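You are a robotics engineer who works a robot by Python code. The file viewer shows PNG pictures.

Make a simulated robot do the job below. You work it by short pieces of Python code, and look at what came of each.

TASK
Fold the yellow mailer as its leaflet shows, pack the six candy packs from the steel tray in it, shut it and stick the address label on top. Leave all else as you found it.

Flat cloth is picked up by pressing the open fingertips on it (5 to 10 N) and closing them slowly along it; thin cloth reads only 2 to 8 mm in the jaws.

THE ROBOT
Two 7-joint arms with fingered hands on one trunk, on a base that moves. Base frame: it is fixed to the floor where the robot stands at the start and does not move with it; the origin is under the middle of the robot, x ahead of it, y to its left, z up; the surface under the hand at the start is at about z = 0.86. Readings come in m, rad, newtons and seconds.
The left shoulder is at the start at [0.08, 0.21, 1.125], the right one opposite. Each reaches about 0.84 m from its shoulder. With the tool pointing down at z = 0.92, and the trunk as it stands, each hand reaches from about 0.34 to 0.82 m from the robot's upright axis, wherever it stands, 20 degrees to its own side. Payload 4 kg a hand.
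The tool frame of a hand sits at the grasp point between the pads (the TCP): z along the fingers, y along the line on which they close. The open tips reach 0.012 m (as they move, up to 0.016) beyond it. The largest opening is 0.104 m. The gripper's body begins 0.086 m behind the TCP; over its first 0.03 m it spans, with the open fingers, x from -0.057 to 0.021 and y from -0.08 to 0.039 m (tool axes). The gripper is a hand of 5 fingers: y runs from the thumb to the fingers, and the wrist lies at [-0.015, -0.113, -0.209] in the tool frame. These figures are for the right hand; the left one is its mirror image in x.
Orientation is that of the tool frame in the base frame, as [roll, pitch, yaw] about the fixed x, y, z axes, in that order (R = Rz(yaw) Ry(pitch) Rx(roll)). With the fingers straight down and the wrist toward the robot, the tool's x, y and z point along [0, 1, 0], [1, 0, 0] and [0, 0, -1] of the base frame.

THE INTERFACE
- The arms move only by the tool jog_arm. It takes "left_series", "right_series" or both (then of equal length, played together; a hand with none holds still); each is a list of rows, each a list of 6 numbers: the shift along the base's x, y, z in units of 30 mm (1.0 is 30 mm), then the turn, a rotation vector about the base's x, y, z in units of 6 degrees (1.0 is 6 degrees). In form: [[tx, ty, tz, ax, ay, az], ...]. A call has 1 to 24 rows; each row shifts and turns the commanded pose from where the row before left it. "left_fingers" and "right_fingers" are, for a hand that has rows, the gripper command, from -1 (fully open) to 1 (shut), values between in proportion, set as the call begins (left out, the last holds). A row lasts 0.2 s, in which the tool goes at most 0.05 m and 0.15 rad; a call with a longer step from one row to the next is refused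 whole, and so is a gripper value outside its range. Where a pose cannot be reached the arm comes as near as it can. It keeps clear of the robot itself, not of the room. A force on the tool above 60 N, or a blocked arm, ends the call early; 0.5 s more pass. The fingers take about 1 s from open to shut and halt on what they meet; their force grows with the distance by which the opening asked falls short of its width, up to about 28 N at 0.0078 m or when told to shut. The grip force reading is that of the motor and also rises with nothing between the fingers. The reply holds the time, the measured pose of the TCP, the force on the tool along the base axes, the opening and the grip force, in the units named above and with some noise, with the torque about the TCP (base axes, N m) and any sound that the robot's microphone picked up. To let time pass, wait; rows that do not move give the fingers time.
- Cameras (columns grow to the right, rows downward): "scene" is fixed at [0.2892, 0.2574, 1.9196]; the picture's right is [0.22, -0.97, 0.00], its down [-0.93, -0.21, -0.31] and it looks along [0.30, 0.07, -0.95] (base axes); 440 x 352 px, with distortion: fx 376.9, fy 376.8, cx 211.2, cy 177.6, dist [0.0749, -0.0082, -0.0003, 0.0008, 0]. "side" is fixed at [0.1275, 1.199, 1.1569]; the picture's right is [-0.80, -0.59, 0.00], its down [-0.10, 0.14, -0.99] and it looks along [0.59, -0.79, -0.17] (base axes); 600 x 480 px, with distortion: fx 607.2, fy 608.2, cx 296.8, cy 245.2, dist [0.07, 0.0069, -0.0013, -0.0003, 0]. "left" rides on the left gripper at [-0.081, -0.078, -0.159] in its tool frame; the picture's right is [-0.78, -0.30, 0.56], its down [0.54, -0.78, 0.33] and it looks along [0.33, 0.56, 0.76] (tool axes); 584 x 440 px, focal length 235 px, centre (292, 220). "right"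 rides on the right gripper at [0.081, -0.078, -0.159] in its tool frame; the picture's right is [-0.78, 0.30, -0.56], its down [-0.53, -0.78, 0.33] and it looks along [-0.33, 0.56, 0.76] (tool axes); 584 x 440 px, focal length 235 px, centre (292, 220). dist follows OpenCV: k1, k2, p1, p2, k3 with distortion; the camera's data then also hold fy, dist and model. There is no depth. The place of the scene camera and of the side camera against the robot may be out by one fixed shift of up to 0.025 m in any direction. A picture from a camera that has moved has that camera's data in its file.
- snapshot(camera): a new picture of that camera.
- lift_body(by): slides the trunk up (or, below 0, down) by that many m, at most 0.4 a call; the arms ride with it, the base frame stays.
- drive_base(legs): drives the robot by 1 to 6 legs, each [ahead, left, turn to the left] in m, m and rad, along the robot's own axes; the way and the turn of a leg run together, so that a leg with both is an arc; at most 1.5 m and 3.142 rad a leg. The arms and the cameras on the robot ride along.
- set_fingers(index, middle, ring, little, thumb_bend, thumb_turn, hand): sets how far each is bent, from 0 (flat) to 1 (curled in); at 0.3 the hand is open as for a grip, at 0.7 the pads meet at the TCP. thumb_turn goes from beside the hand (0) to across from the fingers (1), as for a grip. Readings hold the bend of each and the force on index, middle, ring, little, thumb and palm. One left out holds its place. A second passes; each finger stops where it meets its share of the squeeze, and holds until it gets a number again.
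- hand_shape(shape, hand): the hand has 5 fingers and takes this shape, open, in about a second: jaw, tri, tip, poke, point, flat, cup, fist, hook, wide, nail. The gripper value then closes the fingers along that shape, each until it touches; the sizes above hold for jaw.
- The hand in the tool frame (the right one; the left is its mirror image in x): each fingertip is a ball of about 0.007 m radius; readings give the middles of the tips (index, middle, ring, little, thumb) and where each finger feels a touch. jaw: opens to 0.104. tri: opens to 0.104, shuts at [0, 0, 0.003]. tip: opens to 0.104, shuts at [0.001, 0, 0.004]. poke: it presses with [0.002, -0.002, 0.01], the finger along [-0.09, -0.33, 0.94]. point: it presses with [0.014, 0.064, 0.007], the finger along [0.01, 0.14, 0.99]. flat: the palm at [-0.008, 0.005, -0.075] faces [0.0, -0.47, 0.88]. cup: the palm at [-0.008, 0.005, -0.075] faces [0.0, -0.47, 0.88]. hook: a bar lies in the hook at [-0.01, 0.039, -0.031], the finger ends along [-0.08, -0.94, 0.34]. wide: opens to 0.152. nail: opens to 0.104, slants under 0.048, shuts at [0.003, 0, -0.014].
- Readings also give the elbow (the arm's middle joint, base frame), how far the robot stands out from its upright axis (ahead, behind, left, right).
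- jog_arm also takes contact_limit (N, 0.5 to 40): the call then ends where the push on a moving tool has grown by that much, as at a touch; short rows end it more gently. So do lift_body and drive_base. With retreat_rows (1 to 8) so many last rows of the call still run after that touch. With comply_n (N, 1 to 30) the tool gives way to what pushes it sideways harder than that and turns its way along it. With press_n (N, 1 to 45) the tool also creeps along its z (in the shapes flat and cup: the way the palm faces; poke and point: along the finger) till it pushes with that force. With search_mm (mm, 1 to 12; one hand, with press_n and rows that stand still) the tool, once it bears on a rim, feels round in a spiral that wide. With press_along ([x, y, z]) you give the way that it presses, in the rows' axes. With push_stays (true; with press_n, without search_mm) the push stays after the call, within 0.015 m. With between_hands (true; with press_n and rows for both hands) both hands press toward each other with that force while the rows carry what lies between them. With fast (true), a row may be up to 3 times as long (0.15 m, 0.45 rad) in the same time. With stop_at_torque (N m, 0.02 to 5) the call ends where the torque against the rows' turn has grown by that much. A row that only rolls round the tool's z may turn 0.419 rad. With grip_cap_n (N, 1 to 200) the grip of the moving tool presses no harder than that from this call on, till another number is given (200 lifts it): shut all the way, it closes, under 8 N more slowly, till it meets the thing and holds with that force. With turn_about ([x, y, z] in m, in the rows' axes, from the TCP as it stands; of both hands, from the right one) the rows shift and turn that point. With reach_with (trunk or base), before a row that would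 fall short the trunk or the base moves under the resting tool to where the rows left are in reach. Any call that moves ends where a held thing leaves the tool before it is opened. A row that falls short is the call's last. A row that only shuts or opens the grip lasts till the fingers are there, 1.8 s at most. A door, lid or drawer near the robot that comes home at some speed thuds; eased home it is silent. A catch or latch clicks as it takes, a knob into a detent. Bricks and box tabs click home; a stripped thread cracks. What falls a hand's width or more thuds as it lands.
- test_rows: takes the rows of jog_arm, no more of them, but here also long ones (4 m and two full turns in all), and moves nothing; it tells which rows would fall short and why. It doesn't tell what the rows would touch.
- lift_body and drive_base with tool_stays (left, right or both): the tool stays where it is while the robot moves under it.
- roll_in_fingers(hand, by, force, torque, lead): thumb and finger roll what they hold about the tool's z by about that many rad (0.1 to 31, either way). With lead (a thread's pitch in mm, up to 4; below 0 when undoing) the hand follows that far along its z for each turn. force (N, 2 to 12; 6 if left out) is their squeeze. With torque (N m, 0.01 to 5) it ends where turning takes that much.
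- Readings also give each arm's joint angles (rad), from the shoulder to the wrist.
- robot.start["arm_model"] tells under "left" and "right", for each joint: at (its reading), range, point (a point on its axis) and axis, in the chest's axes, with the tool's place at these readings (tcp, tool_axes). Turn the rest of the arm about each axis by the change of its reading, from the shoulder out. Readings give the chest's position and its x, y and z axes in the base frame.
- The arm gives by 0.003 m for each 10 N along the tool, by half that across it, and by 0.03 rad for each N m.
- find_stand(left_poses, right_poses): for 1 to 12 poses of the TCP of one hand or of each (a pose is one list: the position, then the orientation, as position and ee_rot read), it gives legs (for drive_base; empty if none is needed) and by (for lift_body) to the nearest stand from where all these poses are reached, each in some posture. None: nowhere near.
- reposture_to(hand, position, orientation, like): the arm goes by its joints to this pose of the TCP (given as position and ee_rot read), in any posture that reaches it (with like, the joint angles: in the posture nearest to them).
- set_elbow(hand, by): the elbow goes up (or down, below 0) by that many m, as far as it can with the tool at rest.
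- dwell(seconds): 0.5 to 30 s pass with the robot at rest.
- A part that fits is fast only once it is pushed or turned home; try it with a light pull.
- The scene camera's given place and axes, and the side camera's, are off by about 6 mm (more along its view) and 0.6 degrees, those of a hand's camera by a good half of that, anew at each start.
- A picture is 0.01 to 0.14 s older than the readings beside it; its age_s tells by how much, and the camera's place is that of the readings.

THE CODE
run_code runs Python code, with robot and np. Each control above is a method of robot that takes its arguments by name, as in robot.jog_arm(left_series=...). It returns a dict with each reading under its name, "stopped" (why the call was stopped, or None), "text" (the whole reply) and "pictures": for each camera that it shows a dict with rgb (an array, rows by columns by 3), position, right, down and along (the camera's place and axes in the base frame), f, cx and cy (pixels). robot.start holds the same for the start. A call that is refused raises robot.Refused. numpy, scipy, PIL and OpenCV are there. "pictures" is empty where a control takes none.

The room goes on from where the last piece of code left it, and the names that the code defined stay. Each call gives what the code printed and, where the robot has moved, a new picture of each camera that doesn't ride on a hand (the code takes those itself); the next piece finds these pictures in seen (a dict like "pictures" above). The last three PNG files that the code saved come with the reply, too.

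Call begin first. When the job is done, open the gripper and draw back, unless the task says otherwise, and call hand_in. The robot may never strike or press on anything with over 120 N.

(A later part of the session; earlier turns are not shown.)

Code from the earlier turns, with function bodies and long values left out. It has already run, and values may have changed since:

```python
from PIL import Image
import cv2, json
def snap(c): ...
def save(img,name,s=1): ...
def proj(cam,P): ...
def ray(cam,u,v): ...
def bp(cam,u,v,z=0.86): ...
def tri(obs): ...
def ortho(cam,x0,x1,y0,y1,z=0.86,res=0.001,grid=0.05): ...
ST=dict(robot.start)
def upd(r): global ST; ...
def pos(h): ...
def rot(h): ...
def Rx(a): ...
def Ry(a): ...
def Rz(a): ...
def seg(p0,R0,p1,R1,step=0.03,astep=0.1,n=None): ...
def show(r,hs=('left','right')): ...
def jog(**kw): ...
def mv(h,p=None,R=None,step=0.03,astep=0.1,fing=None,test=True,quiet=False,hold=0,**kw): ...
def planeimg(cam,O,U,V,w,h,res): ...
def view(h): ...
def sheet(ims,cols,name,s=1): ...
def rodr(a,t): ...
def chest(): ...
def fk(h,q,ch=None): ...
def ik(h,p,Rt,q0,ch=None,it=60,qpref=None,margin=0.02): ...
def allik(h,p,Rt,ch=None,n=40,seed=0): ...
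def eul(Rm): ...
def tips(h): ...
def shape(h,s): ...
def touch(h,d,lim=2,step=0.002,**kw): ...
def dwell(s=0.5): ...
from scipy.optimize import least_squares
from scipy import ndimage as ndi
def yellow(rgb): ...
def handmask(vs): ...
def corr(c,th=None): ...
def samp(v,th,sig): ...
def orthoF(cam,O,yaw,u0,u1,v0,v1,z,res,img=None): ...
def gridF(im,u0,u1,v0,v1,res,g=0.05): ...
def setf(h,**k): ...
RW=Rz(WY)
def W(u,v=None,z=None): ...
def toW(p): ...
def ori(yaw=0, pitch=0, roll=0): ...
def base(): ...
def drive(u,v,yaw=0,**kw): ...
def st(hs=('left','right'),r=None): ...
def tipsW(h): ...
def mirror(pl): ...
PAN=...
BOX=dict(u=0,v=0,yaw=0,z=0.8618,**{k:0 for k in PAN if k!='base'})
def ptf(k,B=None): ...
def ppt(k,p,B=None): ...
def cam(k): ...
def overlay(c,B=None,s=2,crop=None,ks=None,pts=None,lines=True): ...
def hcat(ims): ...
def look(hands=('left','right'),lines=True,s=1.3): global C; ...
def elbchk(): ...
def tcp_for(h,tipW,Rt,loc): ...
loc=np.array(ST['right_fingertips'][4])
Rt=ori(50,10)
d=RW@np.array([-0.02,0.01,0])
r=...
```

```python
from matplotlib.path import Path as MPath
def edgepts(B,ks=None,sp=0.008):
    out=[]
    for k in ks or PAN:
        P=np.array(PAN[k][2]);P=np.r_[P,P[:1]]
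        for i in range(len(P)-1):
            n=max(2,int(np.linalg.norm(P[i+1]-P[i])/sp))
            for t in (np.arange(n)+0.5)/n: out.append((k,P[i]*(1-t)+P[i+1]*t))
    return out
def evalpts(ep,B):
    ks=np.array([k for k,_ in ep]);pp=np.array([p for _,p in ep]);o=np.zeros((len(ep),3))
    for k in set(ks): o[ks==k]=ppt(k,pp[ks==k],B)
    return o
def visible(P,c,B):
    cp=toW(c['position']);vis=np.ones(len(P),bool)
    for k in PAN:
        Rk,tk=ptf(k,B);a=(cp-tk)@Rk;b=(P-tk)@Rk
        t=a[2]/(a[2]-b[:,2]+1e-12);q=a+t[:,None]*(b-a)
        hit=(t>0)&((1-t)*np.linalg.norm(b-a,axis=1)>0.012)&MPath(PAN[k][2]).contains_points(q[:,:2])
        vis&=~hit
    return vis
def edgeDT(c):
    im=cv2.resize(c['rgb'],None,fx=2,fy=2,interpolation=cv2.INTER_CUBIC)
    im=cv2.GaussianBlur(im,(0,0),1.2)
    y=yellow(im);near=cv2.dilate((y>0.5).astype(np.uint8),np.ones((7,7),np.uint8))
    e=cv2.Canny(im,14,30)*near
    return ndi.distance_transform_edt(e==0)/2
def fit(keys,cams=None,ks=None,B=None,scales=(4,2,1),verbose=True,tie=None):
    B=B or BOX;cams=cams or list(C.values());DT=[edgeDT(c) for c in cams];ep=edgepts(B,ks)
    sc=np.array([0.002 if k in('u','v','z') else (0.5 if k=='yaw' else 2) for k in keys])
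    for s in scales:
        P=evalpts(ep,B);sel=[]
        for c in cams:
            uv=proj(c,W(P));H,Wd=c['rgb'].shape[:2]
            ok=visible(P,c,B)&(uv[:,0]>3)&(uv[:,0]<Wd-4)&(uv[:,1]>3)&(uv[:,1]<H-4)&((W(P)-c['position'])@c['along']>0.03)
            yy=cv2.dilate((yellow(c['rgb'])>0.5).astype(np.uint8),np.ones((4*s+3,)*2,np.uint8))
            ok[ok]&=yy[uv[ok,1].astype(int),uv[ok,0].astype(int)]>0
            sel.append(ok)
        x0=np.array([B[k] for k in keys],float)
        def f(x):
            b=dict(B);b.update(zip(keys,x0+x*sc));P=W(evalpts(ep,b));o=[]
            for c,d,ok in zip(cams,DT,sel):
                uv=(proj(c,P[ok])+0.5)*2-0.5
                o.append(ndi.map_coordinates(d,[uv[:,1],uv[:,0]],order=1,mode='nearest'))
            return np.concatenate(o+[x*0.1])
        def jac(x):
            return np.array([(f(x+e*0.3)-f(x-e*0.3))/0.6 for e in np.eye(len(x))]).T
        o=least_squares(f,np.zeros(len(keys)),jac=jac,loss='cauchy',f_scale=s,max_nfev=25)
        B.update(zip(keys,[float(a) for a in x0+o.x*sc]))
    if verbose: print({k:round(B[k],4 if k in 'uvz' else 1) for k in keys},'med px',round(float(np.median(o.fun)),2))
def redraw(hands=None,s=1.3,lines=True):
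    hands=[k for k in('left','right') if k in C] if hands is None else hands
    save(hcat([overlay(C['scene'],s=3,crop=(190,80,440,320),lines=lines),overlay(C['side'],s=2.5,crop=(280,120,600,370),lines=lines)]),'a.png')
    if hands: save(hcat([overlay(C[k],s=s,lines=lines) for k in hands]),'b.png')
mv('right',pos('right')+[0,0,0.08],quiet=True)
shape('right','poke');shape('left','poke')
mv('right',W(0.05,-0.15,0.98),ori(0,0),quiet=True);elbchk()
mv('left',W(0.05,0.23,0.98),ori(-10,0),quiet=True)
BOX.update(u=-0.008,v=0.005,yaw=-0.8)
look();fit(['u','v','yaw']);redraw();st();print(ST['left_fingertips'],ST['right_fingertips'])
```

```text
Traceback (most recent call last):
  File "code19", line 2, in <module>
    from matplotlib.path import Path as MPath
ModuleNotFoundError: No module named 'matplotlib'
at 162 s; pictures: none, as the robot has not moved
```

```python
def inpoly(pl,q):
    pl=np.array(pl);n=len(pl);ins=np.zeros(len(q),bool)
    for i in range(n):
        a,b=pl[i],pl[(i+1)%n]
        if a[1]==b[1]: continue
        ins^=((a[1]>q[:,1])!=(b[1]>q[:,1]))&(q[:,0]<(b[0]-a[0])*(q[:,1]-a[1])/(b[1]-a[1])+a[0])
    return ins
def edgepts(B,ks=None,sp=0.008):
    out=[]
    for k in ks or PAN:
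        P=np.array(PAN[k][2]);P=np.r_[P,P[:1]]
        for i in range(len(P)-1):
            n=max(2,int(np.linalg.norm(P[i+1]-P[i])/sp))
            for t in (np.arange(n)+0.5)/n: out.append((k,P[i]*(1-t)+P[i+1]*t))
    return out
def evalpts(ep,B):
    ks=np.array([k for k,_ in ep]);pp=np.array([p for _,p in ep]);o=np.zeros((len(ep),3))
    for k in set(ks): o[ks==k]=ppt(k,pp[ks==k],B)
    return o
def visible(P,c,B):
    cp=toW(c['position']);vis=np.ones(len(P),bool)
    for k in PAN:
        Rk,tk=ptf(k,B);a=(cp-tk)@Rk;b=(P-tk)@Rk
        t=a[2]/(a[2]-b[:,2]+1e-12);q=a+t[:,None]*(b-a)
        hit=(t>0)&((1-t)*np.linalg.norm(b-a,axis=1)>0.012)&inpoly(PAN[k][2],q[:,:2])
        vis&=~hit
    return vis
def edgeDT(c):
    im=cv2.resize(c['rgb'],None,fx=2,fy=2,interpolation=cv2.INTER_CUBIC)
    im=cv2.GaussianBlur(im,(0,0),1.2)
    y=yellow(im);near=cv2.dilate((y>0.5).astype(np.uint8),np.ones((7,7),np.uint8))
    e=cv2.Canny(im,14,30)*near
    return ndi.distance_transform_edt(e==0)/2
def fit(keys,cams=None,ks=None,B=None,scales=(4,2,1),verbose=True):
    B=B or BOX;cams=cams or list(C.values());DT=[edgeDT(c) for c in cams];ep=edgepts(B,ks)
    sc=np.array([0.002 if k in('u','v','z') else (0.5 if k=='yaw' else 2) for k in keys])
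    for s in scales:
        P=evalpts(ep,B);sel=[]
        for c in cams:
            uv=proj(c,W(P));H,Wd=c['rgb'].shape[:2]
            ok=visible(P,c,B)&(uv[:,0]>3)&(uv[:,0]<Wd-4)&(uv[:,1]>3)&(uv[:,1]<H-4)&((W(P)-c['position'])@c['along']>0.03)
            yy=cv2.dilate((yellow(c['rgb'])>0.5).astype(np.uint8),np.ones((4*s+3,)*2,np.uint8))
            ok[ok]&=yy[uv[ok,1].astype(int),uv[ok,0].astype(int)]>0
            sel.append(ok)
        x0=np.array([B[k] for k in keys],float)
        def f(x):
            b=dict(B);b.update(zip(keys,x0+x*sc));P=W(evalpts(ep,b));o=[]
            for c,d,ok in zip(cams,DT,sel):
                if not ok.any(): continue
                uv=(proj(c,P[ok])+0.5)*2-0.5
                o.append(ndi.map_coordinates(d,[uv[:,1],uv[:,0]],order=1,mode='nearest'))
            return np.concatenate(o+[x*0.1])
        def jac(x):
            return np.array([(f(x+e*0.3)-f(x-e*0.3))/0.6 for e in np.eye(len(x))]).T
        o=least_squares(f,np.zeros(len(keys)),jac=jac,loss='cauchy',f_scale=s,max_nfev=25)
        B.update(zip(keys,[float(a) for a in x0+o.x*sc]))
    if verbose: print({k:round(B[k],4 if k in ('u','v','z') else 1) for k in keys},'med px',round(float(np.median(o.fun)),2))
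def redraw(hands=None,s=1.3,lines=True):
    hands=[k for k in('left','right') if k in C] if hands is None else hands
    save(hcat([overlay(C['scene'],s=3,crop=(190,80,440,320),lines=lines),overlay(C['side'],s=2.5,crop=(280,120,600,370),lines=lines)]),'a.png')
    if hands: save(hcat([overlay(C[k],s=s,lines=lines) for k in hands]),'b.png')
mv('right',pos('right')+[0,0,0.08],quiet=True)
shape('right','poke');shape('left','poke')
mv('right',W(0.05,-0.15,0.98),ori(0,0),quiet=True);elbchk()
mv('left',W(0.05,0.23,0.98),ori(-10,0),quiet=True)
BOX.update(u=-0.008,v=0.005,yaw=-0.8)
look();fit(['u','v','yaw']);redraw();st();print(ST['left_fingertips'],ST['right_fingertips'])
```

```text
{'u': -0.0084, 'v': 0.0048, 'yaw': -0.9} med px 0.8
  left tcpW [0.0498 0.2291 0.9795] F [-0.6 -0.   0.1] ff [0.1, 0.0, 0.0, 0.1, 0.0, 0.1] w 0.0001 elbW [-0.31  0.42  1.11] q [ 0.34  1.03 -0.95  1.12  0.58 -1.19  0.36]
  right tcpW [ 0.0499 -0.1514  0.9793] F [-0.6 -0.4 -0.8] ff [0.1, 0.1, 0.0, 0.1, 0.1, 0.0] w 0.0001 elbW [-0.34 -0.22  1.08] q [ 0.48  0.93 -0.67  1.13  0.46 -1.24  0.14]
[[-0.0034, -0.0002, 0.0035], [0.0085, -0.0043, -0.0469], [0.0246, -0.0073, -0.0548], [0.0368, -0.0088, -0.0616], [-0.006, -0.0032, -0.0412]] [[0.0019, 0.0008, 0.0037], [-0.009, -0.0043, -0.0469], [-0.0244, -0.0073, -0.0545], [-0.0381, -0.0091, -0.061], [0.0061, -0.0032, -0.0406]]
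at 171 s; pictures: scene, side, a.png, b.png
```

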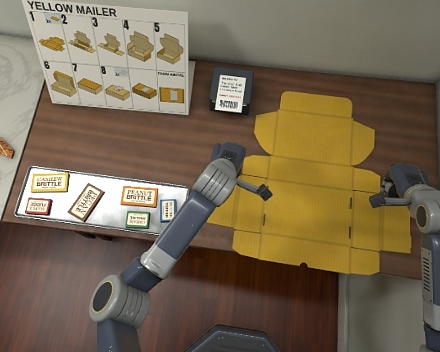

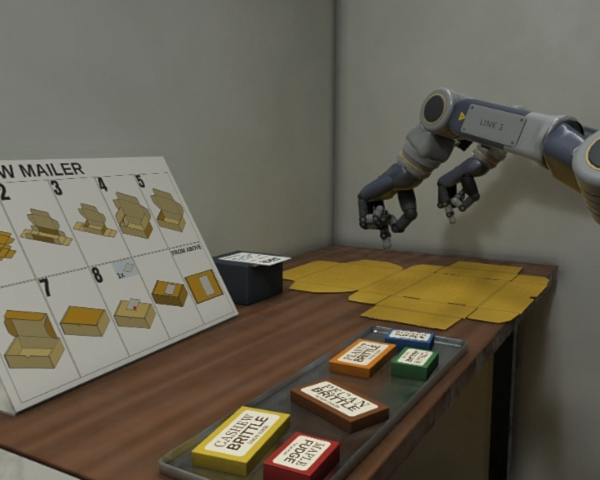

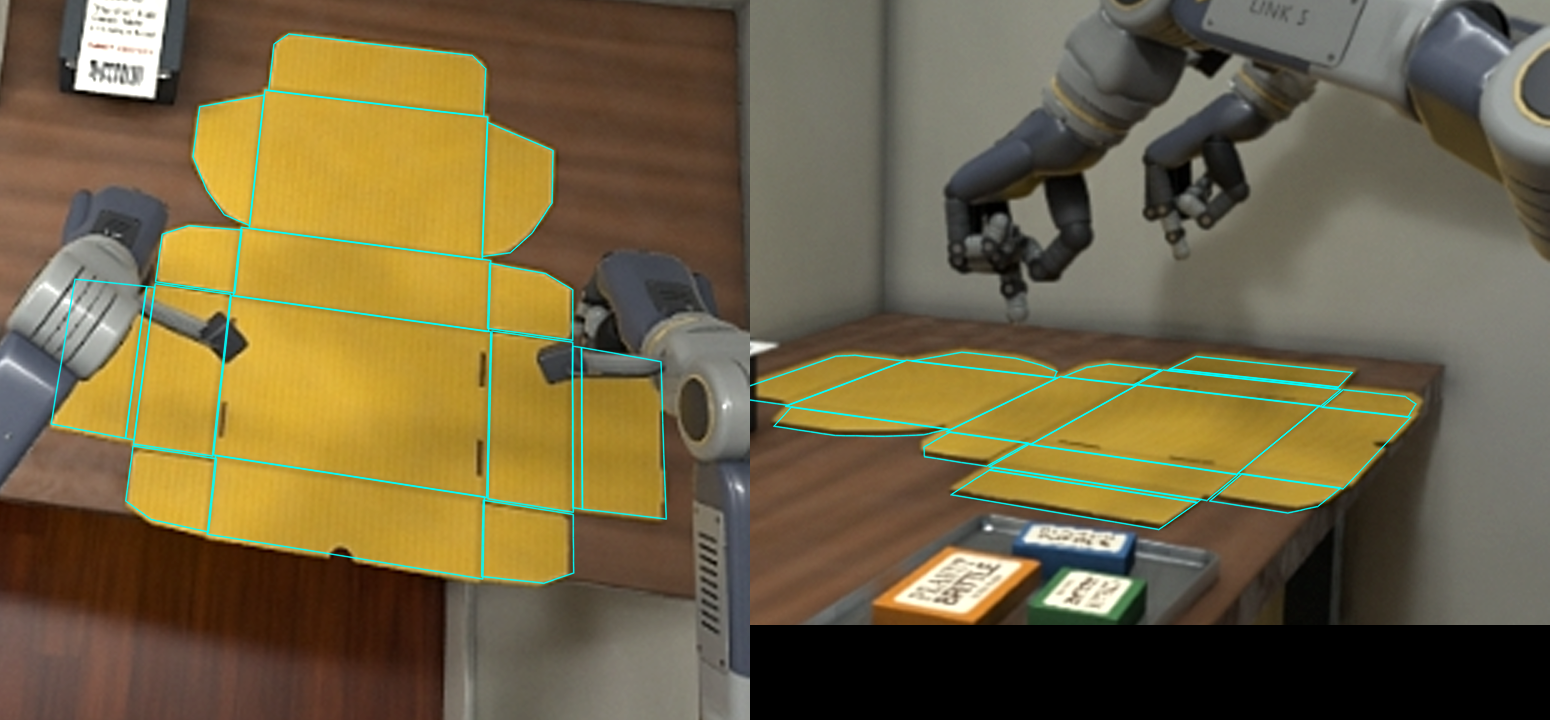

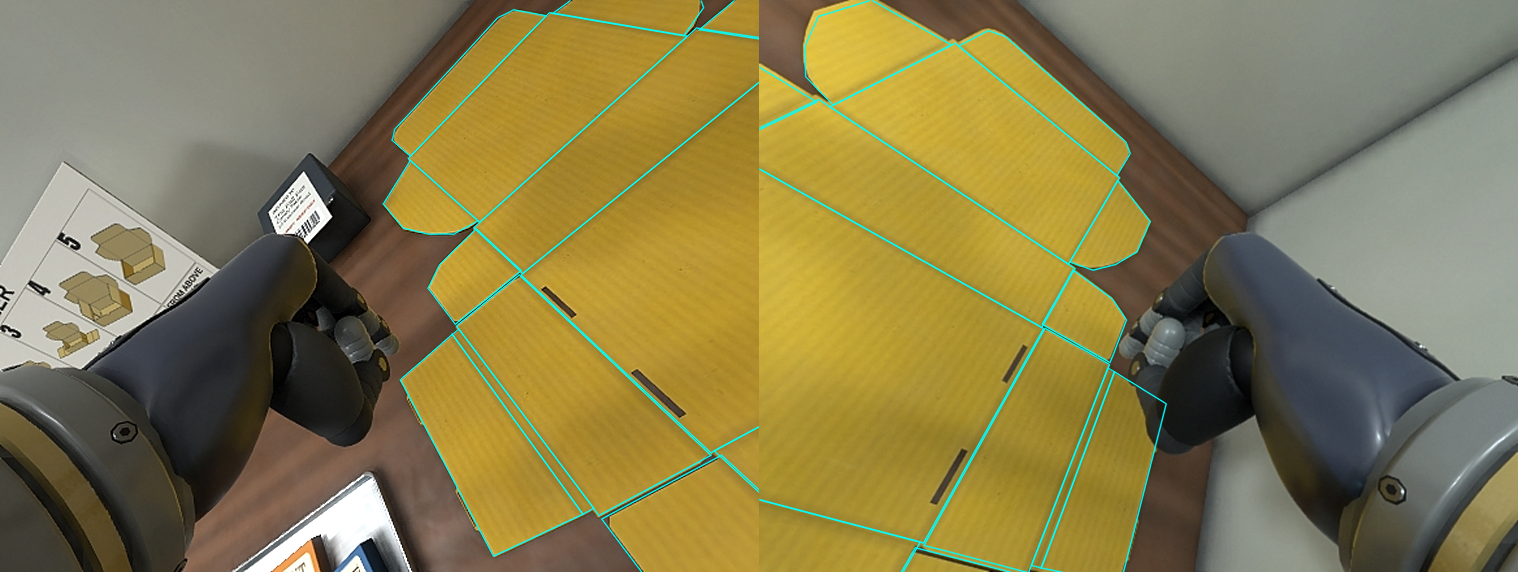

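```python
def loc(h,i=0): return np.array(ST[h+'_fingertips'][i])
def tipmv(h,t,Rt=None,i=0,l=None,**kw):
    Rt=rot(h) if Rt is None else Rt;l=loc(h,i) if l is None else np.array(l)
    kw.setdefault('quiet',True)
    r=mv(h,W(t)-Rt@l,Rt,**kw)
    if h=='right': elbchk()
    return r
def rowsW(d,n): return [list(RW@np.array(d,float)/n/0.03)+[0,0,0]]*n
pr=ppt('base',[0.076+0.016,-0.196-0.013]);pl=ppt('base',[0.076+0.016,0.225])
tipmv('right',[pr[0],pr[1],0.90],ori(-5,0));tipmv('left',[pl[0],pl[1],0.90],ori(-10,0))
for h,p in(('right',pr),('left',pl)):
    tipmv(h,[p[0],p[1],0.876]);r=touch(h,[0,0,-0.016],lim=1.5);print(r['stopped'],tipsW(h)[0])
tr=np.array([-0.105+0.076+0.0065,0.03-0.196-0.0065]);tl=np.array([-0.105+0.076+0.006,0.03+0.225])
# first seat the right finger in the corner
r=jog(right_series=rowsW([-0.008,0.007,0],4),left_series=rowsW([-0.008,0,0],4));st()
dr=np.r_[tr-tipsW('right')[0][:2],0];dl=np.r_[tl-tipsW('left')[0][:2],0];print(dr,dl)
r=jog(right_series=rowsW(dr,20),left_series=rowsW(dl,20),press_n=1.5,press_along=[0,0,-1]);print(r['stopped']);st();print(tipsW('left')[0],tipsW('right')[0])
BOX.update(u=-0.105,v=0.03,yaw=0)
look();fit(['u','v','yaw']);redraw()
```

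```text
stopped in row 7 (right hand): the force on the tool changed by as much as was asked; the commanded pose now lies on the row's line, as far along as the tool got [ 0.08072807 -0.20647626  0.86849227]
stopped in row 7 (left hand): the force on the tool changed by as much as was asked; the commanded pose now lies on the row's line, as far along as the tool got [0.08860913 0.23079945 0.86921085]
  left tcpW [0.0828 0.2322 0.8708] F [-0.2 -0.7  3. ] ff [2.6, 0.0, 0.1, 0.0, 0.1, 0.1] w 0.0001 elbW [-0.31  0.38  1.09] q [ 0.21  0.96 -0.92  0.74  0.56 -0.85  0.26]
  right tcpW [ 0.0719 -0.2001  0.8715] F [-0.2  0.4  0. ] ff [0.5, 0.0, 0.0, 0.0, 0.1, 0.0] w 0.0001 elbW [-0.34 -0.21  1.07] q [ 0.45  0.88 -0.64  0.78  0.42 -0.9   0.09]
[-0.09620701  0.02564028  0.        ] [-0.1059058   0.02483809  0.        ]
None
  left tcpW [-0.026   0.2568  0.8714] F [1.  0.4 0.5] ff [1.1, 0.0, 0.0, 0.1, 0.0, 0.0] w 0.0001 elbW [-0.4   0.42  1.03] q [ 0.55  0.64 -1.    1.34  0.35 -1.07  0.3 ]
  right tcpW [-0.0247 -0.174   0.8732] F [ 0.6  0.5 -0.8] ff [0.1, 0.1, 0.0, 0.0, 0.0, 0.0] w 0.0001 elbW [-0.44 -0.19  1.01] q [ 0.64  0.55 -0.68  1.32  0.25 -1.11  0.13]
[-0.02776073  0.2540188   0.86970978] [-0.02546264 -0.17024585  0.87068587]
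{'u': -0.1074, 'v': 0.0246, 'yaw': 0.5} med px 0.81
at 185 s; pictures: scene, side, a.png, b.png
```

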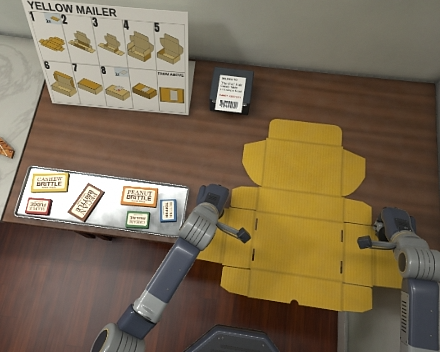

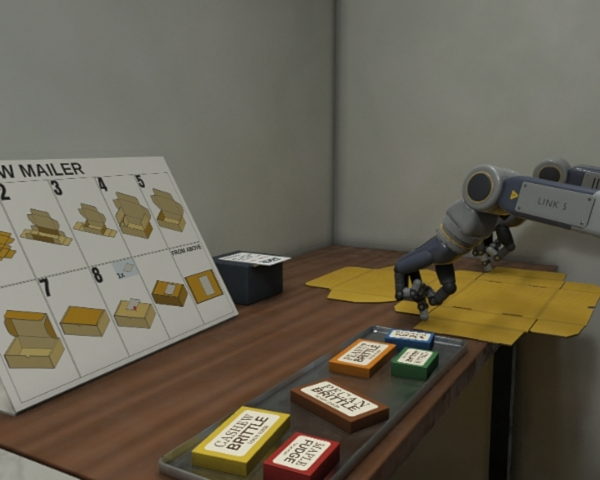

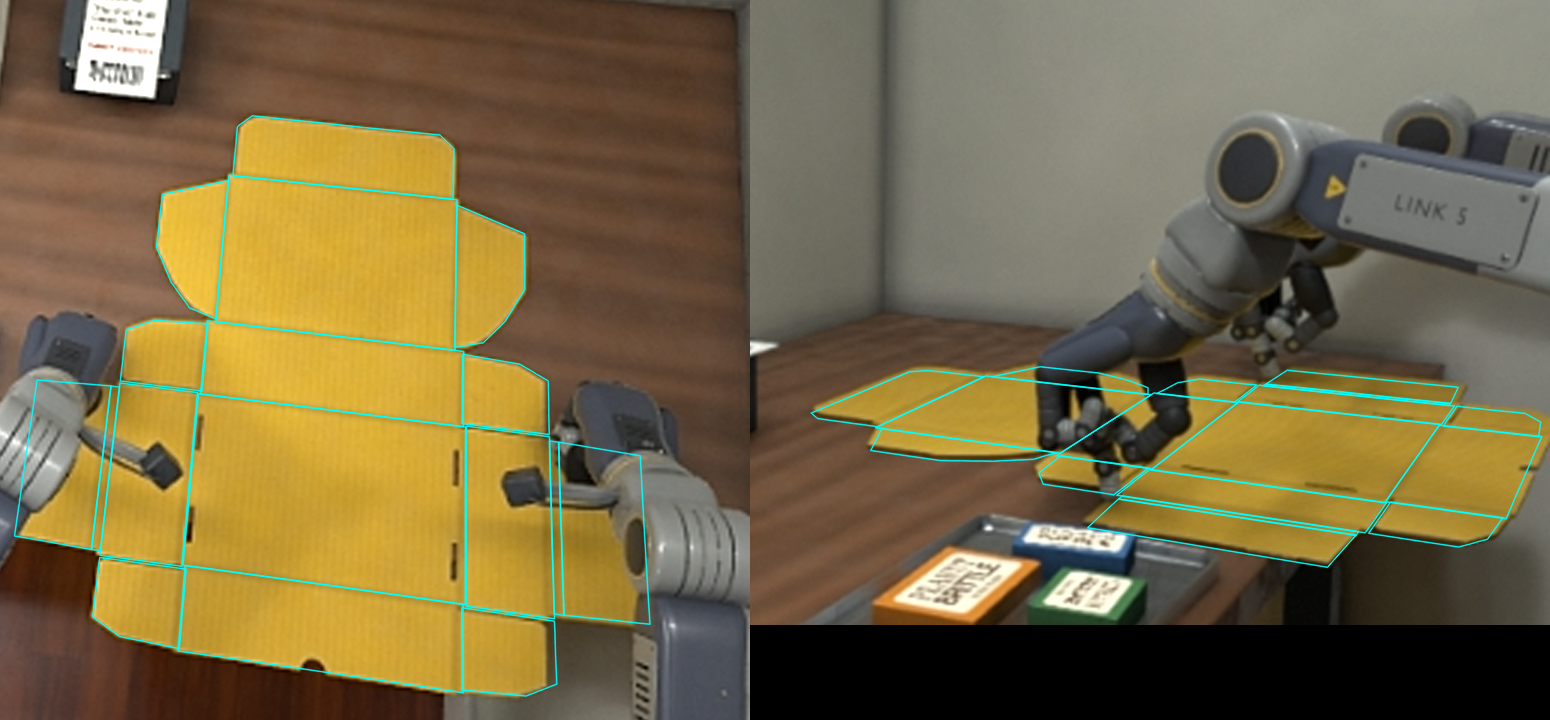

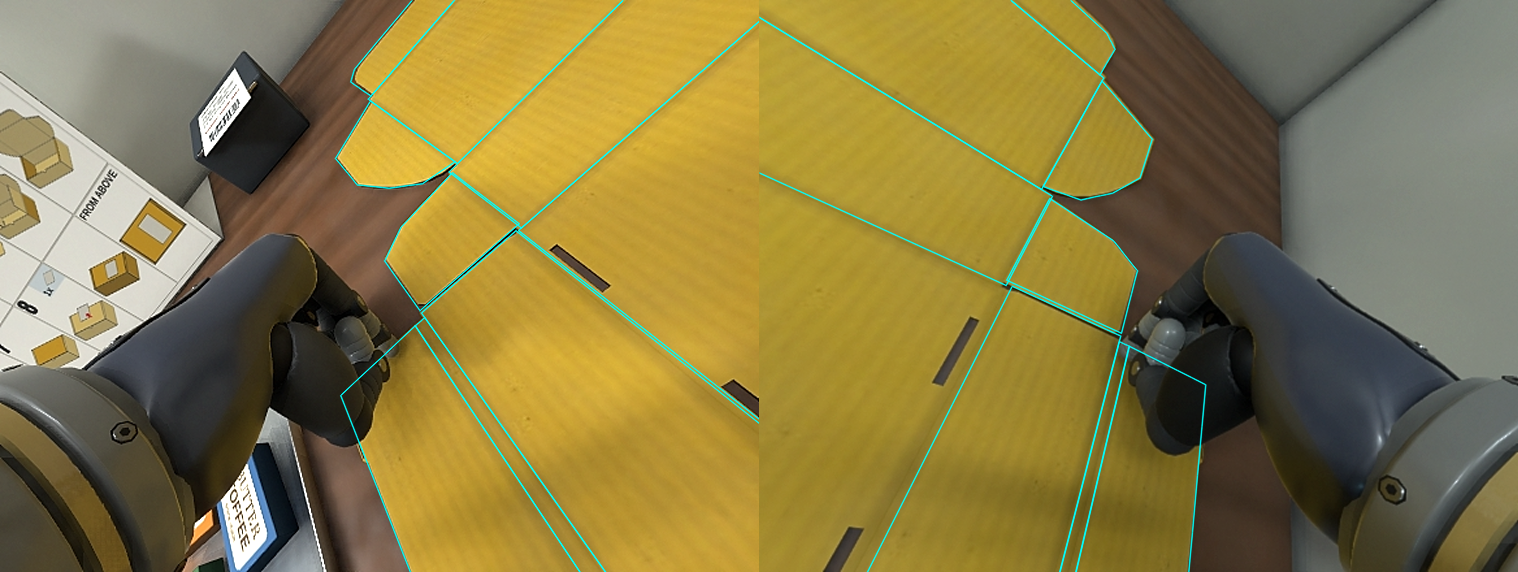

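```python
r=jog(right_series=rowsW([0.006,-0.003,0.0],1)+rowsW([0,0,0.09],4),left_series=rowsW([0.006,0,0.0],1)+rowsW([0,0,0.09],4))
drive(-0.70,0.11)
shape('right','jaw');shape('left','flat');dwell(1)
print(ST['left_fingertips'])
hc=ppt('base',[0.010,-0.005])
r=mv('right',W(hc[0],hc[1],0.93),ori(62,0),quiet=True);elbchk()
r=mv('right',W(hc[0],hc[1],0.884),quiet=True)
r=touch('right',[0,0,-0.02],lim=2);print(r['stopped'])
r=jog(right_series=[[0]*6]*6,press_n=15,push_stays=True);st(('right',))
def arc(k,rad,off,th,along,B=None):
    # point on the outer side of panel k at hinge angle th
    b=dict(B or BOX);b[k]=th;o,a=PAN[k][1];a=np.array(a,float);n=np.array([-a[1],a[0]])
    return ppt(k,np.r_[np.array(o)+n*rad+np.abs(a)*along,-off],b)
print(arc('F',0.056,0.0095,0,0.04),arc('F',0.056,0.0095,90,0.04))
Rl=ori(-25,15)
p0=arc('F',0.056,0.028,0,0.04)
tipmv('left',p0+[-0.07,0.06,0.08],Rl,i=1);tipmv('left',p0+[-0.06,0,0],Rl,i=1);st();print(tipsW('left'))
look()
```

```text
base [-0.698  0.112  0.015] None
[[-0.0118, 0.0959, -0.0252], [0.0094, 0.1058, -0.0194], [0.0336, 0.0965, -0.0244], [0.0553, 0.0752, -0.0365], [-0.0396, 0.0567, -0.0467]]
stopped in row 8 (right hand): the force on the tool changed by as much as was asked; the commanded pose now lies on the row's line, as far along as the tool got
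  right tcpW [-0.0958  0.0209  0.8721] F [-1.9 -1.2 15.9] ff [0.1, 13.9, 0.0, 0.0, 2.5, 0.0] w 0.0942 elbW [-0.43 -0.17  1.05] q [ 0.31  0.79 -0.71  0.95  1.   -1.16 -0.94]
[-0.2427712   0.06332226  0.8523    ] [-0.19627322  0.06375579  0.9178    ]
  left tcpW [-0.3945  0.0967  0.7894] F [0.3 0.1 0.6] ff [0.1, 0.0, 0.0, 0.1, 0.0, 0.0] w 0.0961 elbW [-0.81  0.25  1.06] q [ 0.39 -0.71 -0.63  1.76 -0.03 -0.3  -0.46]
  right tcpW [-0.0956  0.0212  0.8722] F [-1.7 -0.3 15.6] ff [0.1, 12.0, 0.0, 0.1, 3.5, 0.1] w 0.0931 elbW [-0.43 -0.18  1.05] q [ 0.3   0.79 -0.71  0.95  1.   -1.16 -0.94]
[[-0.32121119  0.05024923  0.83893517]
 [-0.30230373  0.06488118  0.83585232]
 [-0.30154742  0.09117431  0.83813911]
 [-0.31404441  0.12081953  0.84413715]
 [-0.37229819  0.04316643  0.84950317]]
at 206 s; pictures: scene, side, a.png, b.png
```

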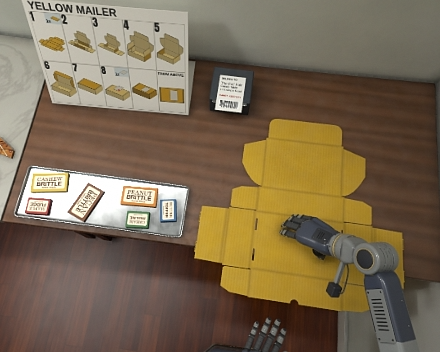

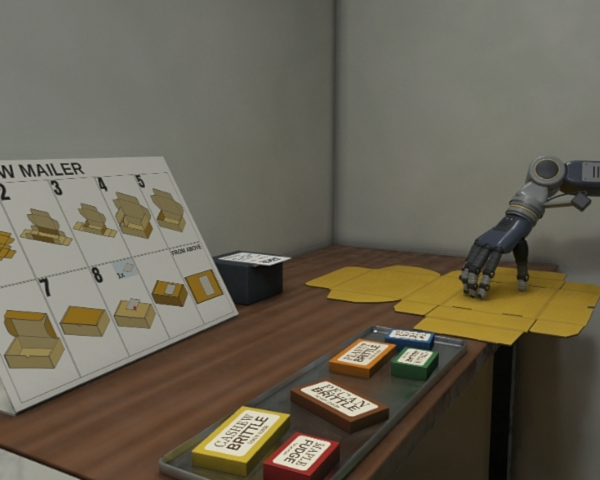

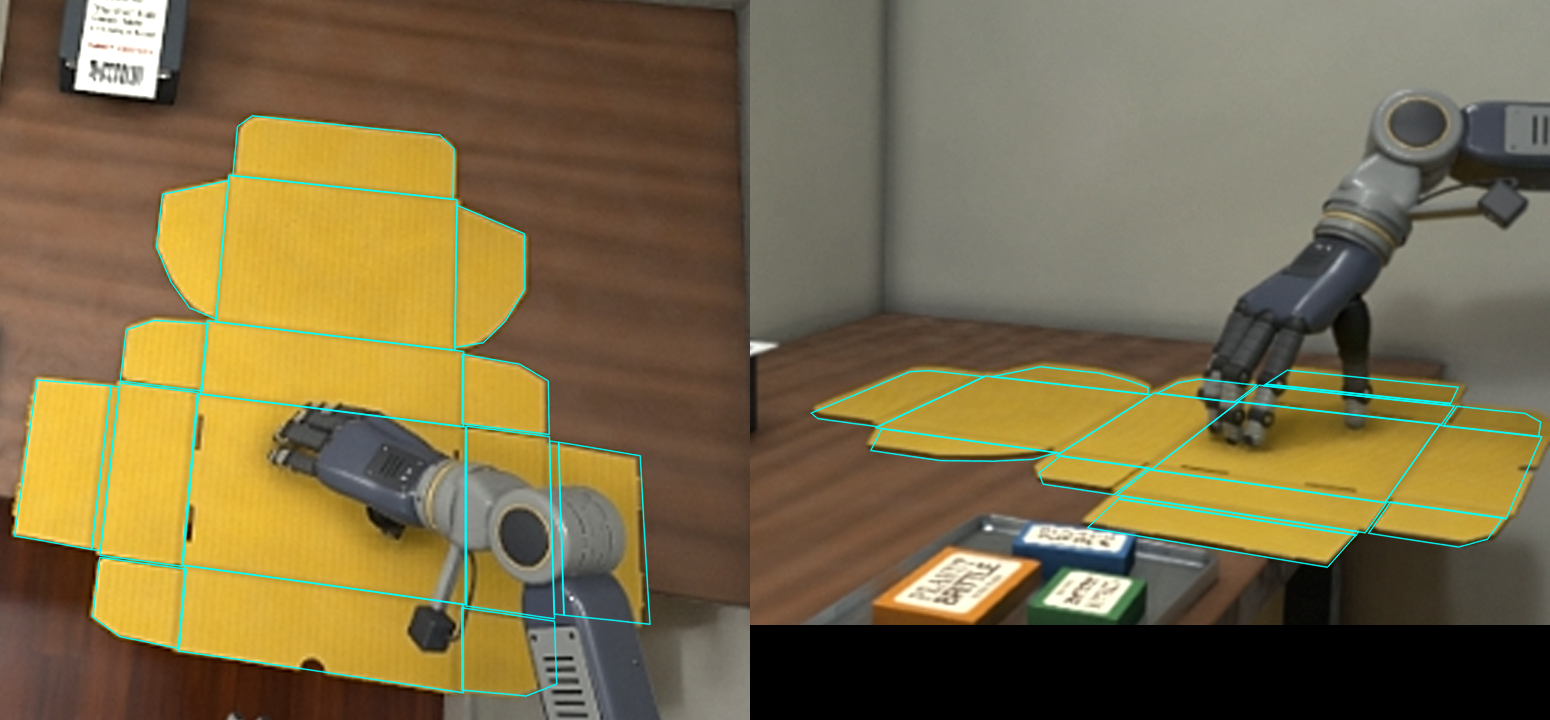

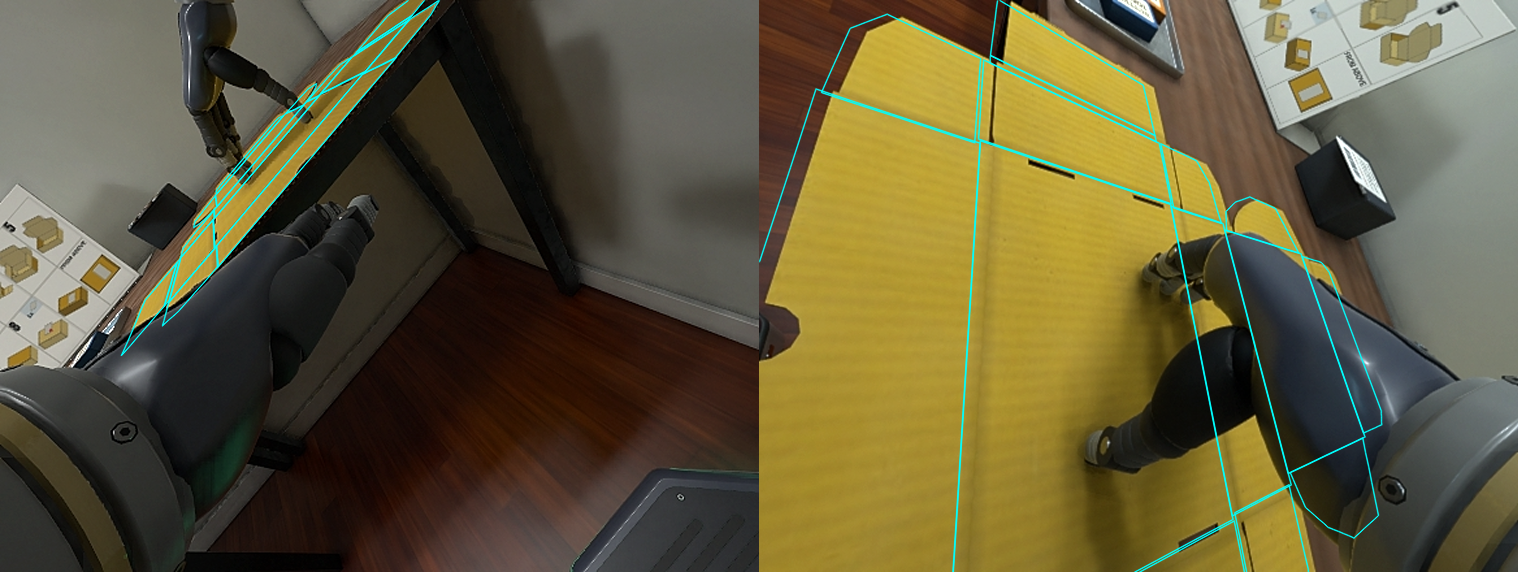

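```python
CAL=[dict(C['right'],B=dict(BOX)),dict(C['left'],B=dict(BOX))]
def prows(h,pts,Rs=None,l=None,i=0,step=0.012,astep=0.08):
    l=loc(h,i) if l is None else np.array(l);p0,R0=pos(h),rot(h);rows=[]
    for j,t in enumerate(pts):
        Rt=R0 if Rs is None else (Rs[j] if isinstance(Rs,list) else Rs)
        p=W(t)-Rt@l;rows+=seg(p0,R0,p,Rt,step,astep);p0,R0=p,Rt
    return rows
def run(h,rows,test=True,**kw):
    r=None
    for j in range(0,len(rows),24):
        ch=rows[j:j+24]
        if test:
            t=robot.test_rows(**{h+'_series':ch})['text']
            if 'fall short' in t: print('NOT MOVED:',t.split('\n')[0]);return None
        r=jog(**{h+'_series':ch},**kw)
        if r['stopped']: print('STOP',r['stopped']);break
    if h=='right': elbchk()
    sounds(r)
    return r
def sounds(r):
    for l in r['text'].split('\n'):
        k=l.split(':')[0]
        if k not in robot.start and l.strip() and not any(s in l for s in('joints allow','mean force','_touch','stopped in row')): print('  >>',l)
def mf(h):
    r=dwell(0.5);return np.round(np.array(r[h+'_mean force'])@RW,2)
lL=loc('left',1)
run('left',prows('left',[p0],Rl,lL))
for a,b in((-10,20),(20,50),(50,80),(80,100)):
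    r=run('left',prows('left',[arc('F',0.056,0.0095,t,0.04) for t in np.linspace(a,b,5)[1:]],Rl,lL))
    print(b,mf('left'),ST['left_finger forces'],np.round(tipsW('left')[1],4),'R',ST['right_ft_force'])
BOX['F']=100;look();fit(['u','v','yaw','F'])
run('left',prows('left',[arc('F',0.056,0.0095,t,0.04) for t in (85,70,55)]+[arc('F',0.056,0.04,55,0.04)+[0,0,0.02]],Rl,lL))
BOX['F']=70;look();fit(['u','v','yaw','F'],scales=(8,4,2,1));redraw()
```

```text
>> right_still pressing with: 15
  >> right_still pressing with: 15
20 [-1.76 -0.18 -2.72] [0.1, 0.0, 1.7, 1.2, 0.0, 0.0] [-0.241   0.0659  0.8693] R [-1.7, -0.2, 15.6]
  >> right_still pressing with: 15
50 [-2.58  0.31 -3.59] [0.0, 0.0, 3.7, 0.1, 0.0, 0.0] [-0.2315  0.0644  0.8958] R [-1.9, -1.5, 15.0]
  >> right_still pressing with: 15
80 [-2.81  0.68 -4.15] [0.0, 0.0, 4.8, 0.0, 0.1, 0.0] [-0.2067  0.0652  0.9122] R [0.0, -0.7, 15.2]
  >> right_still pressing with: 15
100 [-3.55  0.39 -2.16] [0.0, 0.1, 4.1, 0.1, 0.1, 0.0] [-0.188   0.0651  0.9155] R [1.3, -0.7, 15.5]
{'u': -0.1031, 'v': 0.0265, 'yaw': -1.4, 'F': 94.0} med px 0.9
  >> right_still pressing with: 15
{'u': -0.0983, 'v': 0.0271, 'yaw': -0.9, 'F': 65.3} med px 0.93
at 223 s; pictures: scene, side, a.png, b.png
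```

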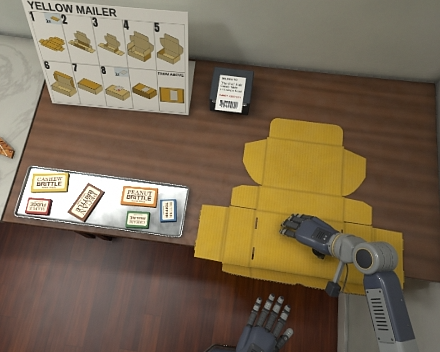

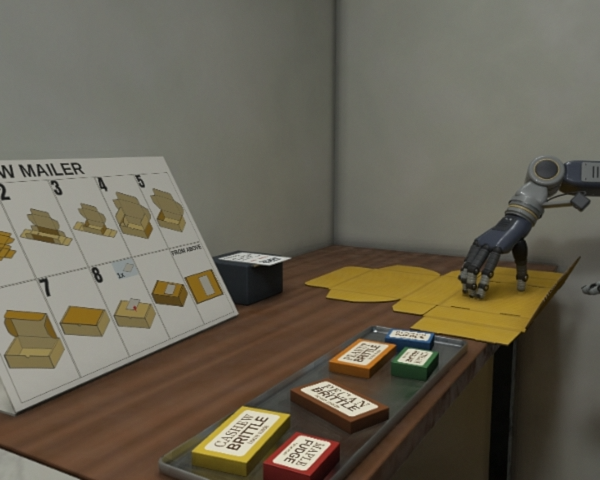

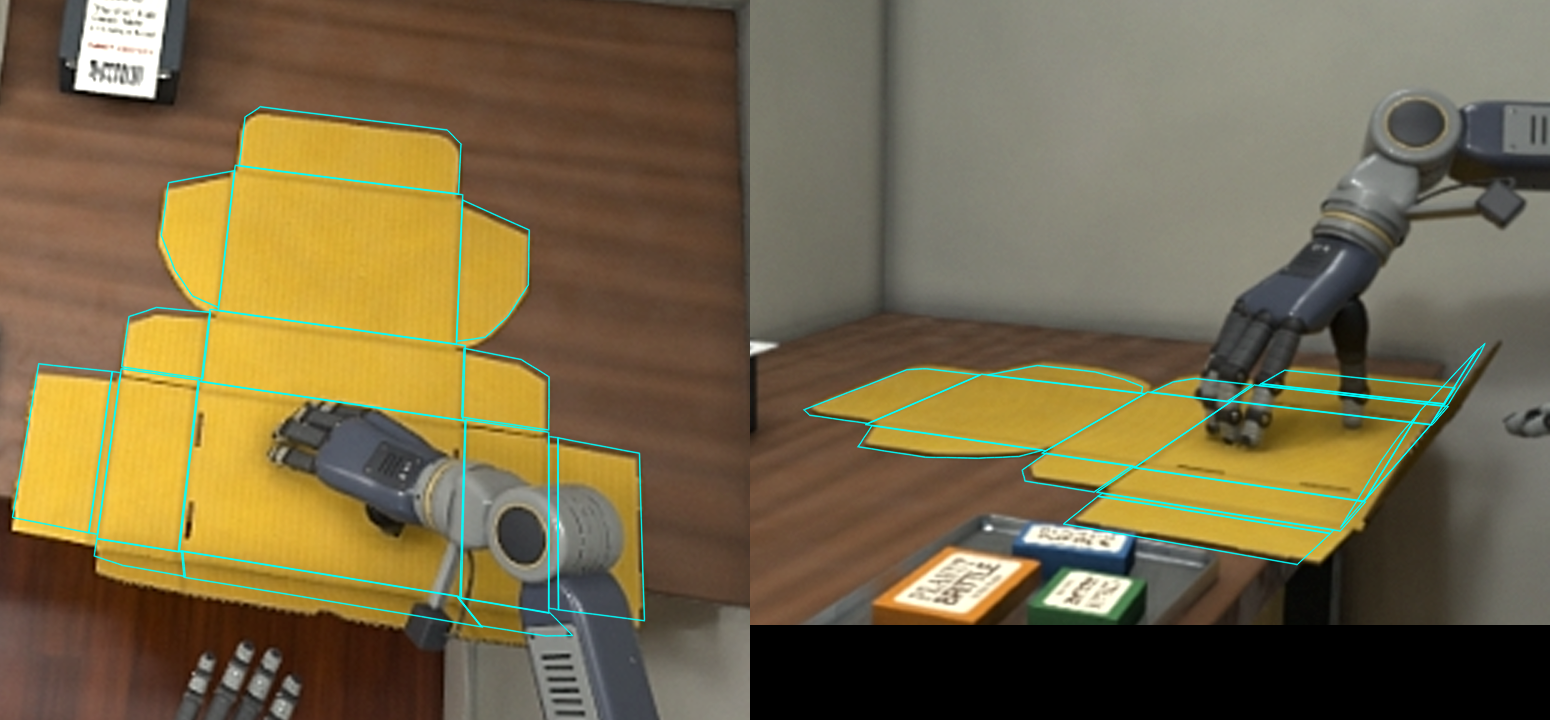

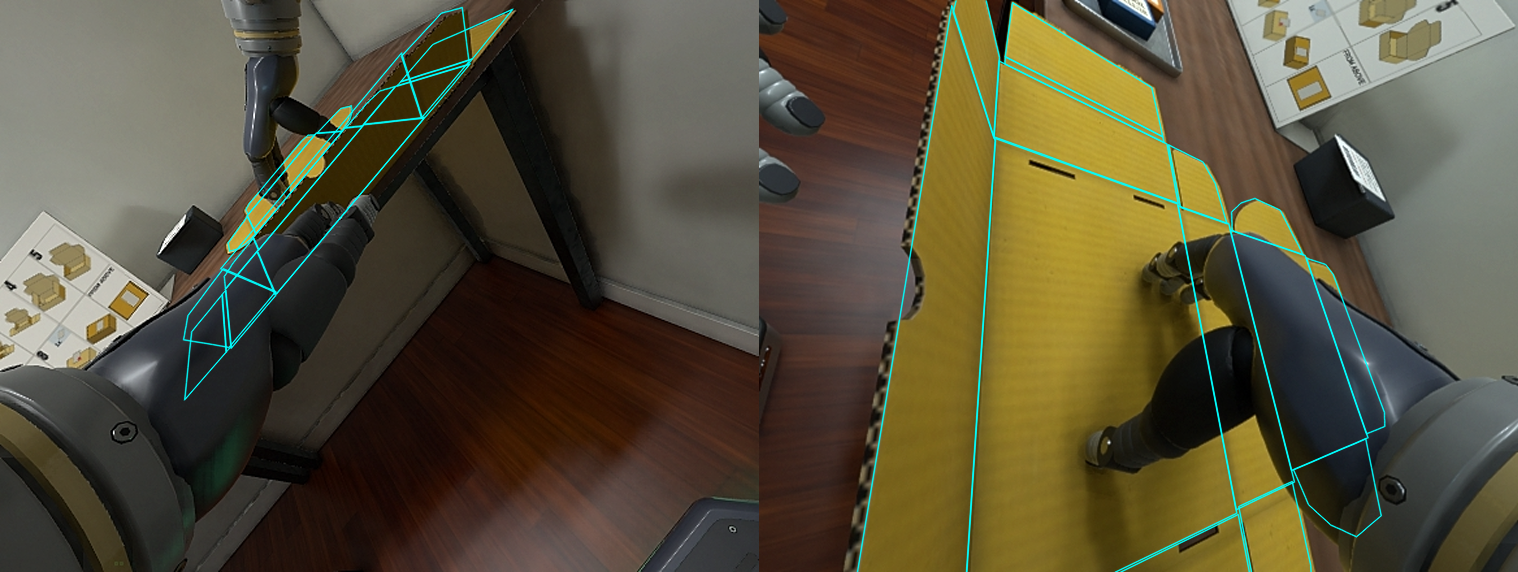

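```python
BOX.update(ou=0.,ov=0.)
def shiftc(c,B=None):
    B=B or BOX
    if c['h'] in('scene','side'):
        c=dict(c);c['position']=c['position']+RW@np.array([B['ou'],B['ov'],0])
    return c
_ov=overlay
def overlay(c,B=None,**k): return _ov(shiftc(c,B),B,**k)
def fit(keys,cams=None,ks=None,B=None,scales=(4,2,1),verbose=True):
    B=B or BOX;cams=cams or list(C.values());DT=[edgeDT(c) for c in cams];ep=edgepts(B,ks)
    lin=('u','v','z','ou','ov')
    sc=np.array([0.002 if k in lin else (0.5 if k=='yaw' else 2) for k in keys])
    for s in scales:
        P=evalpts(ep,B);sel=[]
        for c in cams:
            c=shiftc(c,B);uv=proj(c,W(P));H,Wd=c['rgb'].shape[:2]
            ok=visible(P,c,B)&(uv[:,0]>3)&(uv[:,0]<Wd-4)&(uv[:,1]>3)&(uv[:,1]<H-4)&((W(P)-c['position'])@c['along']>0.03)
            yy=cv2.dilate((yellow(c['rgb'])>0.5).astype(np.uint8),np.ones((4*s+3,)*2,np.uint8))
            ok[ok]&=yy[uv[ok,1].astype(int),uv[ok,0].astype(int)]>0
            sel.append(ok)
        x0=np.array([B[k] for k in keys],float)
        def f(x):
            b=dict(B);b.update(zip(keys,x0+x*sc));P=W(evalpts(ep,b));o=[]
            for c,d,ok in zip(cams,DT,sel):
                if not ok.any(): continue
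                uv=(proj(shiftc(c,b),P[ok])+0.5)*2-0.5
                o.append(ndi.map_coordinates(d,[uv[:,1],uv[:,0]],order=1,mode='nearest'))
            return np.concatenate(o+[x*0.1])
        def jac(x):
            return np.array([(f(x+e*0.3)-f(x-e*0.3))/0.6 for e in np.eye(len(x))]).T
        o=least_squares(f,np.zeros(len(keys)),jac=jac,loss='cauchy',f_scale=s,max_nfev=25)
        B.update(zip(keys,[float(a) for a in x0+o.x*sc]))
    if verbose: print({k:round(B[k],4 if k in lin else 1) for k in keys},'med px',round(float(np.median(o.fun)),2))
def sounds(r):
    for l in r['text'].split('\n'):
        k=l.split(':')[0]
        if k not in robot.start and l.strip() and not any(s in l for s in('joints allow','mean force','_touch','stopped in row','still pressing')): print('  >>',l)
BOX['ou']=0.005;fit(['u','v','yaw','F','ou','ov'])
run('left',prows('left',[arc('F',0.056,0.0095,t,0.04) for t in np.linspace(55,120,9)],Rl,lL))
print(mf('left'),ST['left_finger forces'],np.round(tipsW('left')[1],4),'R',ST['right_ft_force'])
BOX['F']=118;look();fit(['u','v','yaw','F']);redraw();Image.open('a.png').save('a0.png')
run('left',prows('left',[arc('F',0.056,0.0095,t,0.04) for t in (105,90,75)]+[arc('F',0.056,0.04,75,0.04)+[0,0,0.05]],Rl,lL))
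BOX['F']=88;look();fit(['u','v','yaw','F']);redraw()
```

```text
{'u': -0.0969, 'v': 0.0281, 'yaw': -0.8, 'F': 63.9, 'ou': 0.007, 'ov': 0.003} med px 0.64
[-4.16  0.78 -0.51] [0.0, 5.9, 0.0, 0.0, 0.0, 0.0] [-0.158   0.0705  0.9152] R [2.5, 1.0, 13.4]
{'u': -0.0994, 'v': 0.0282, 'yaw': -0.9, 'F': 120.6} med px 0.74
{'u': -0.0997, 'v': 0.0289, 'yaw': -1.0, 'F': 86.7} med px 0.78
at 234 s; pictures: scene, side, a0.png, a.png, b.png
```

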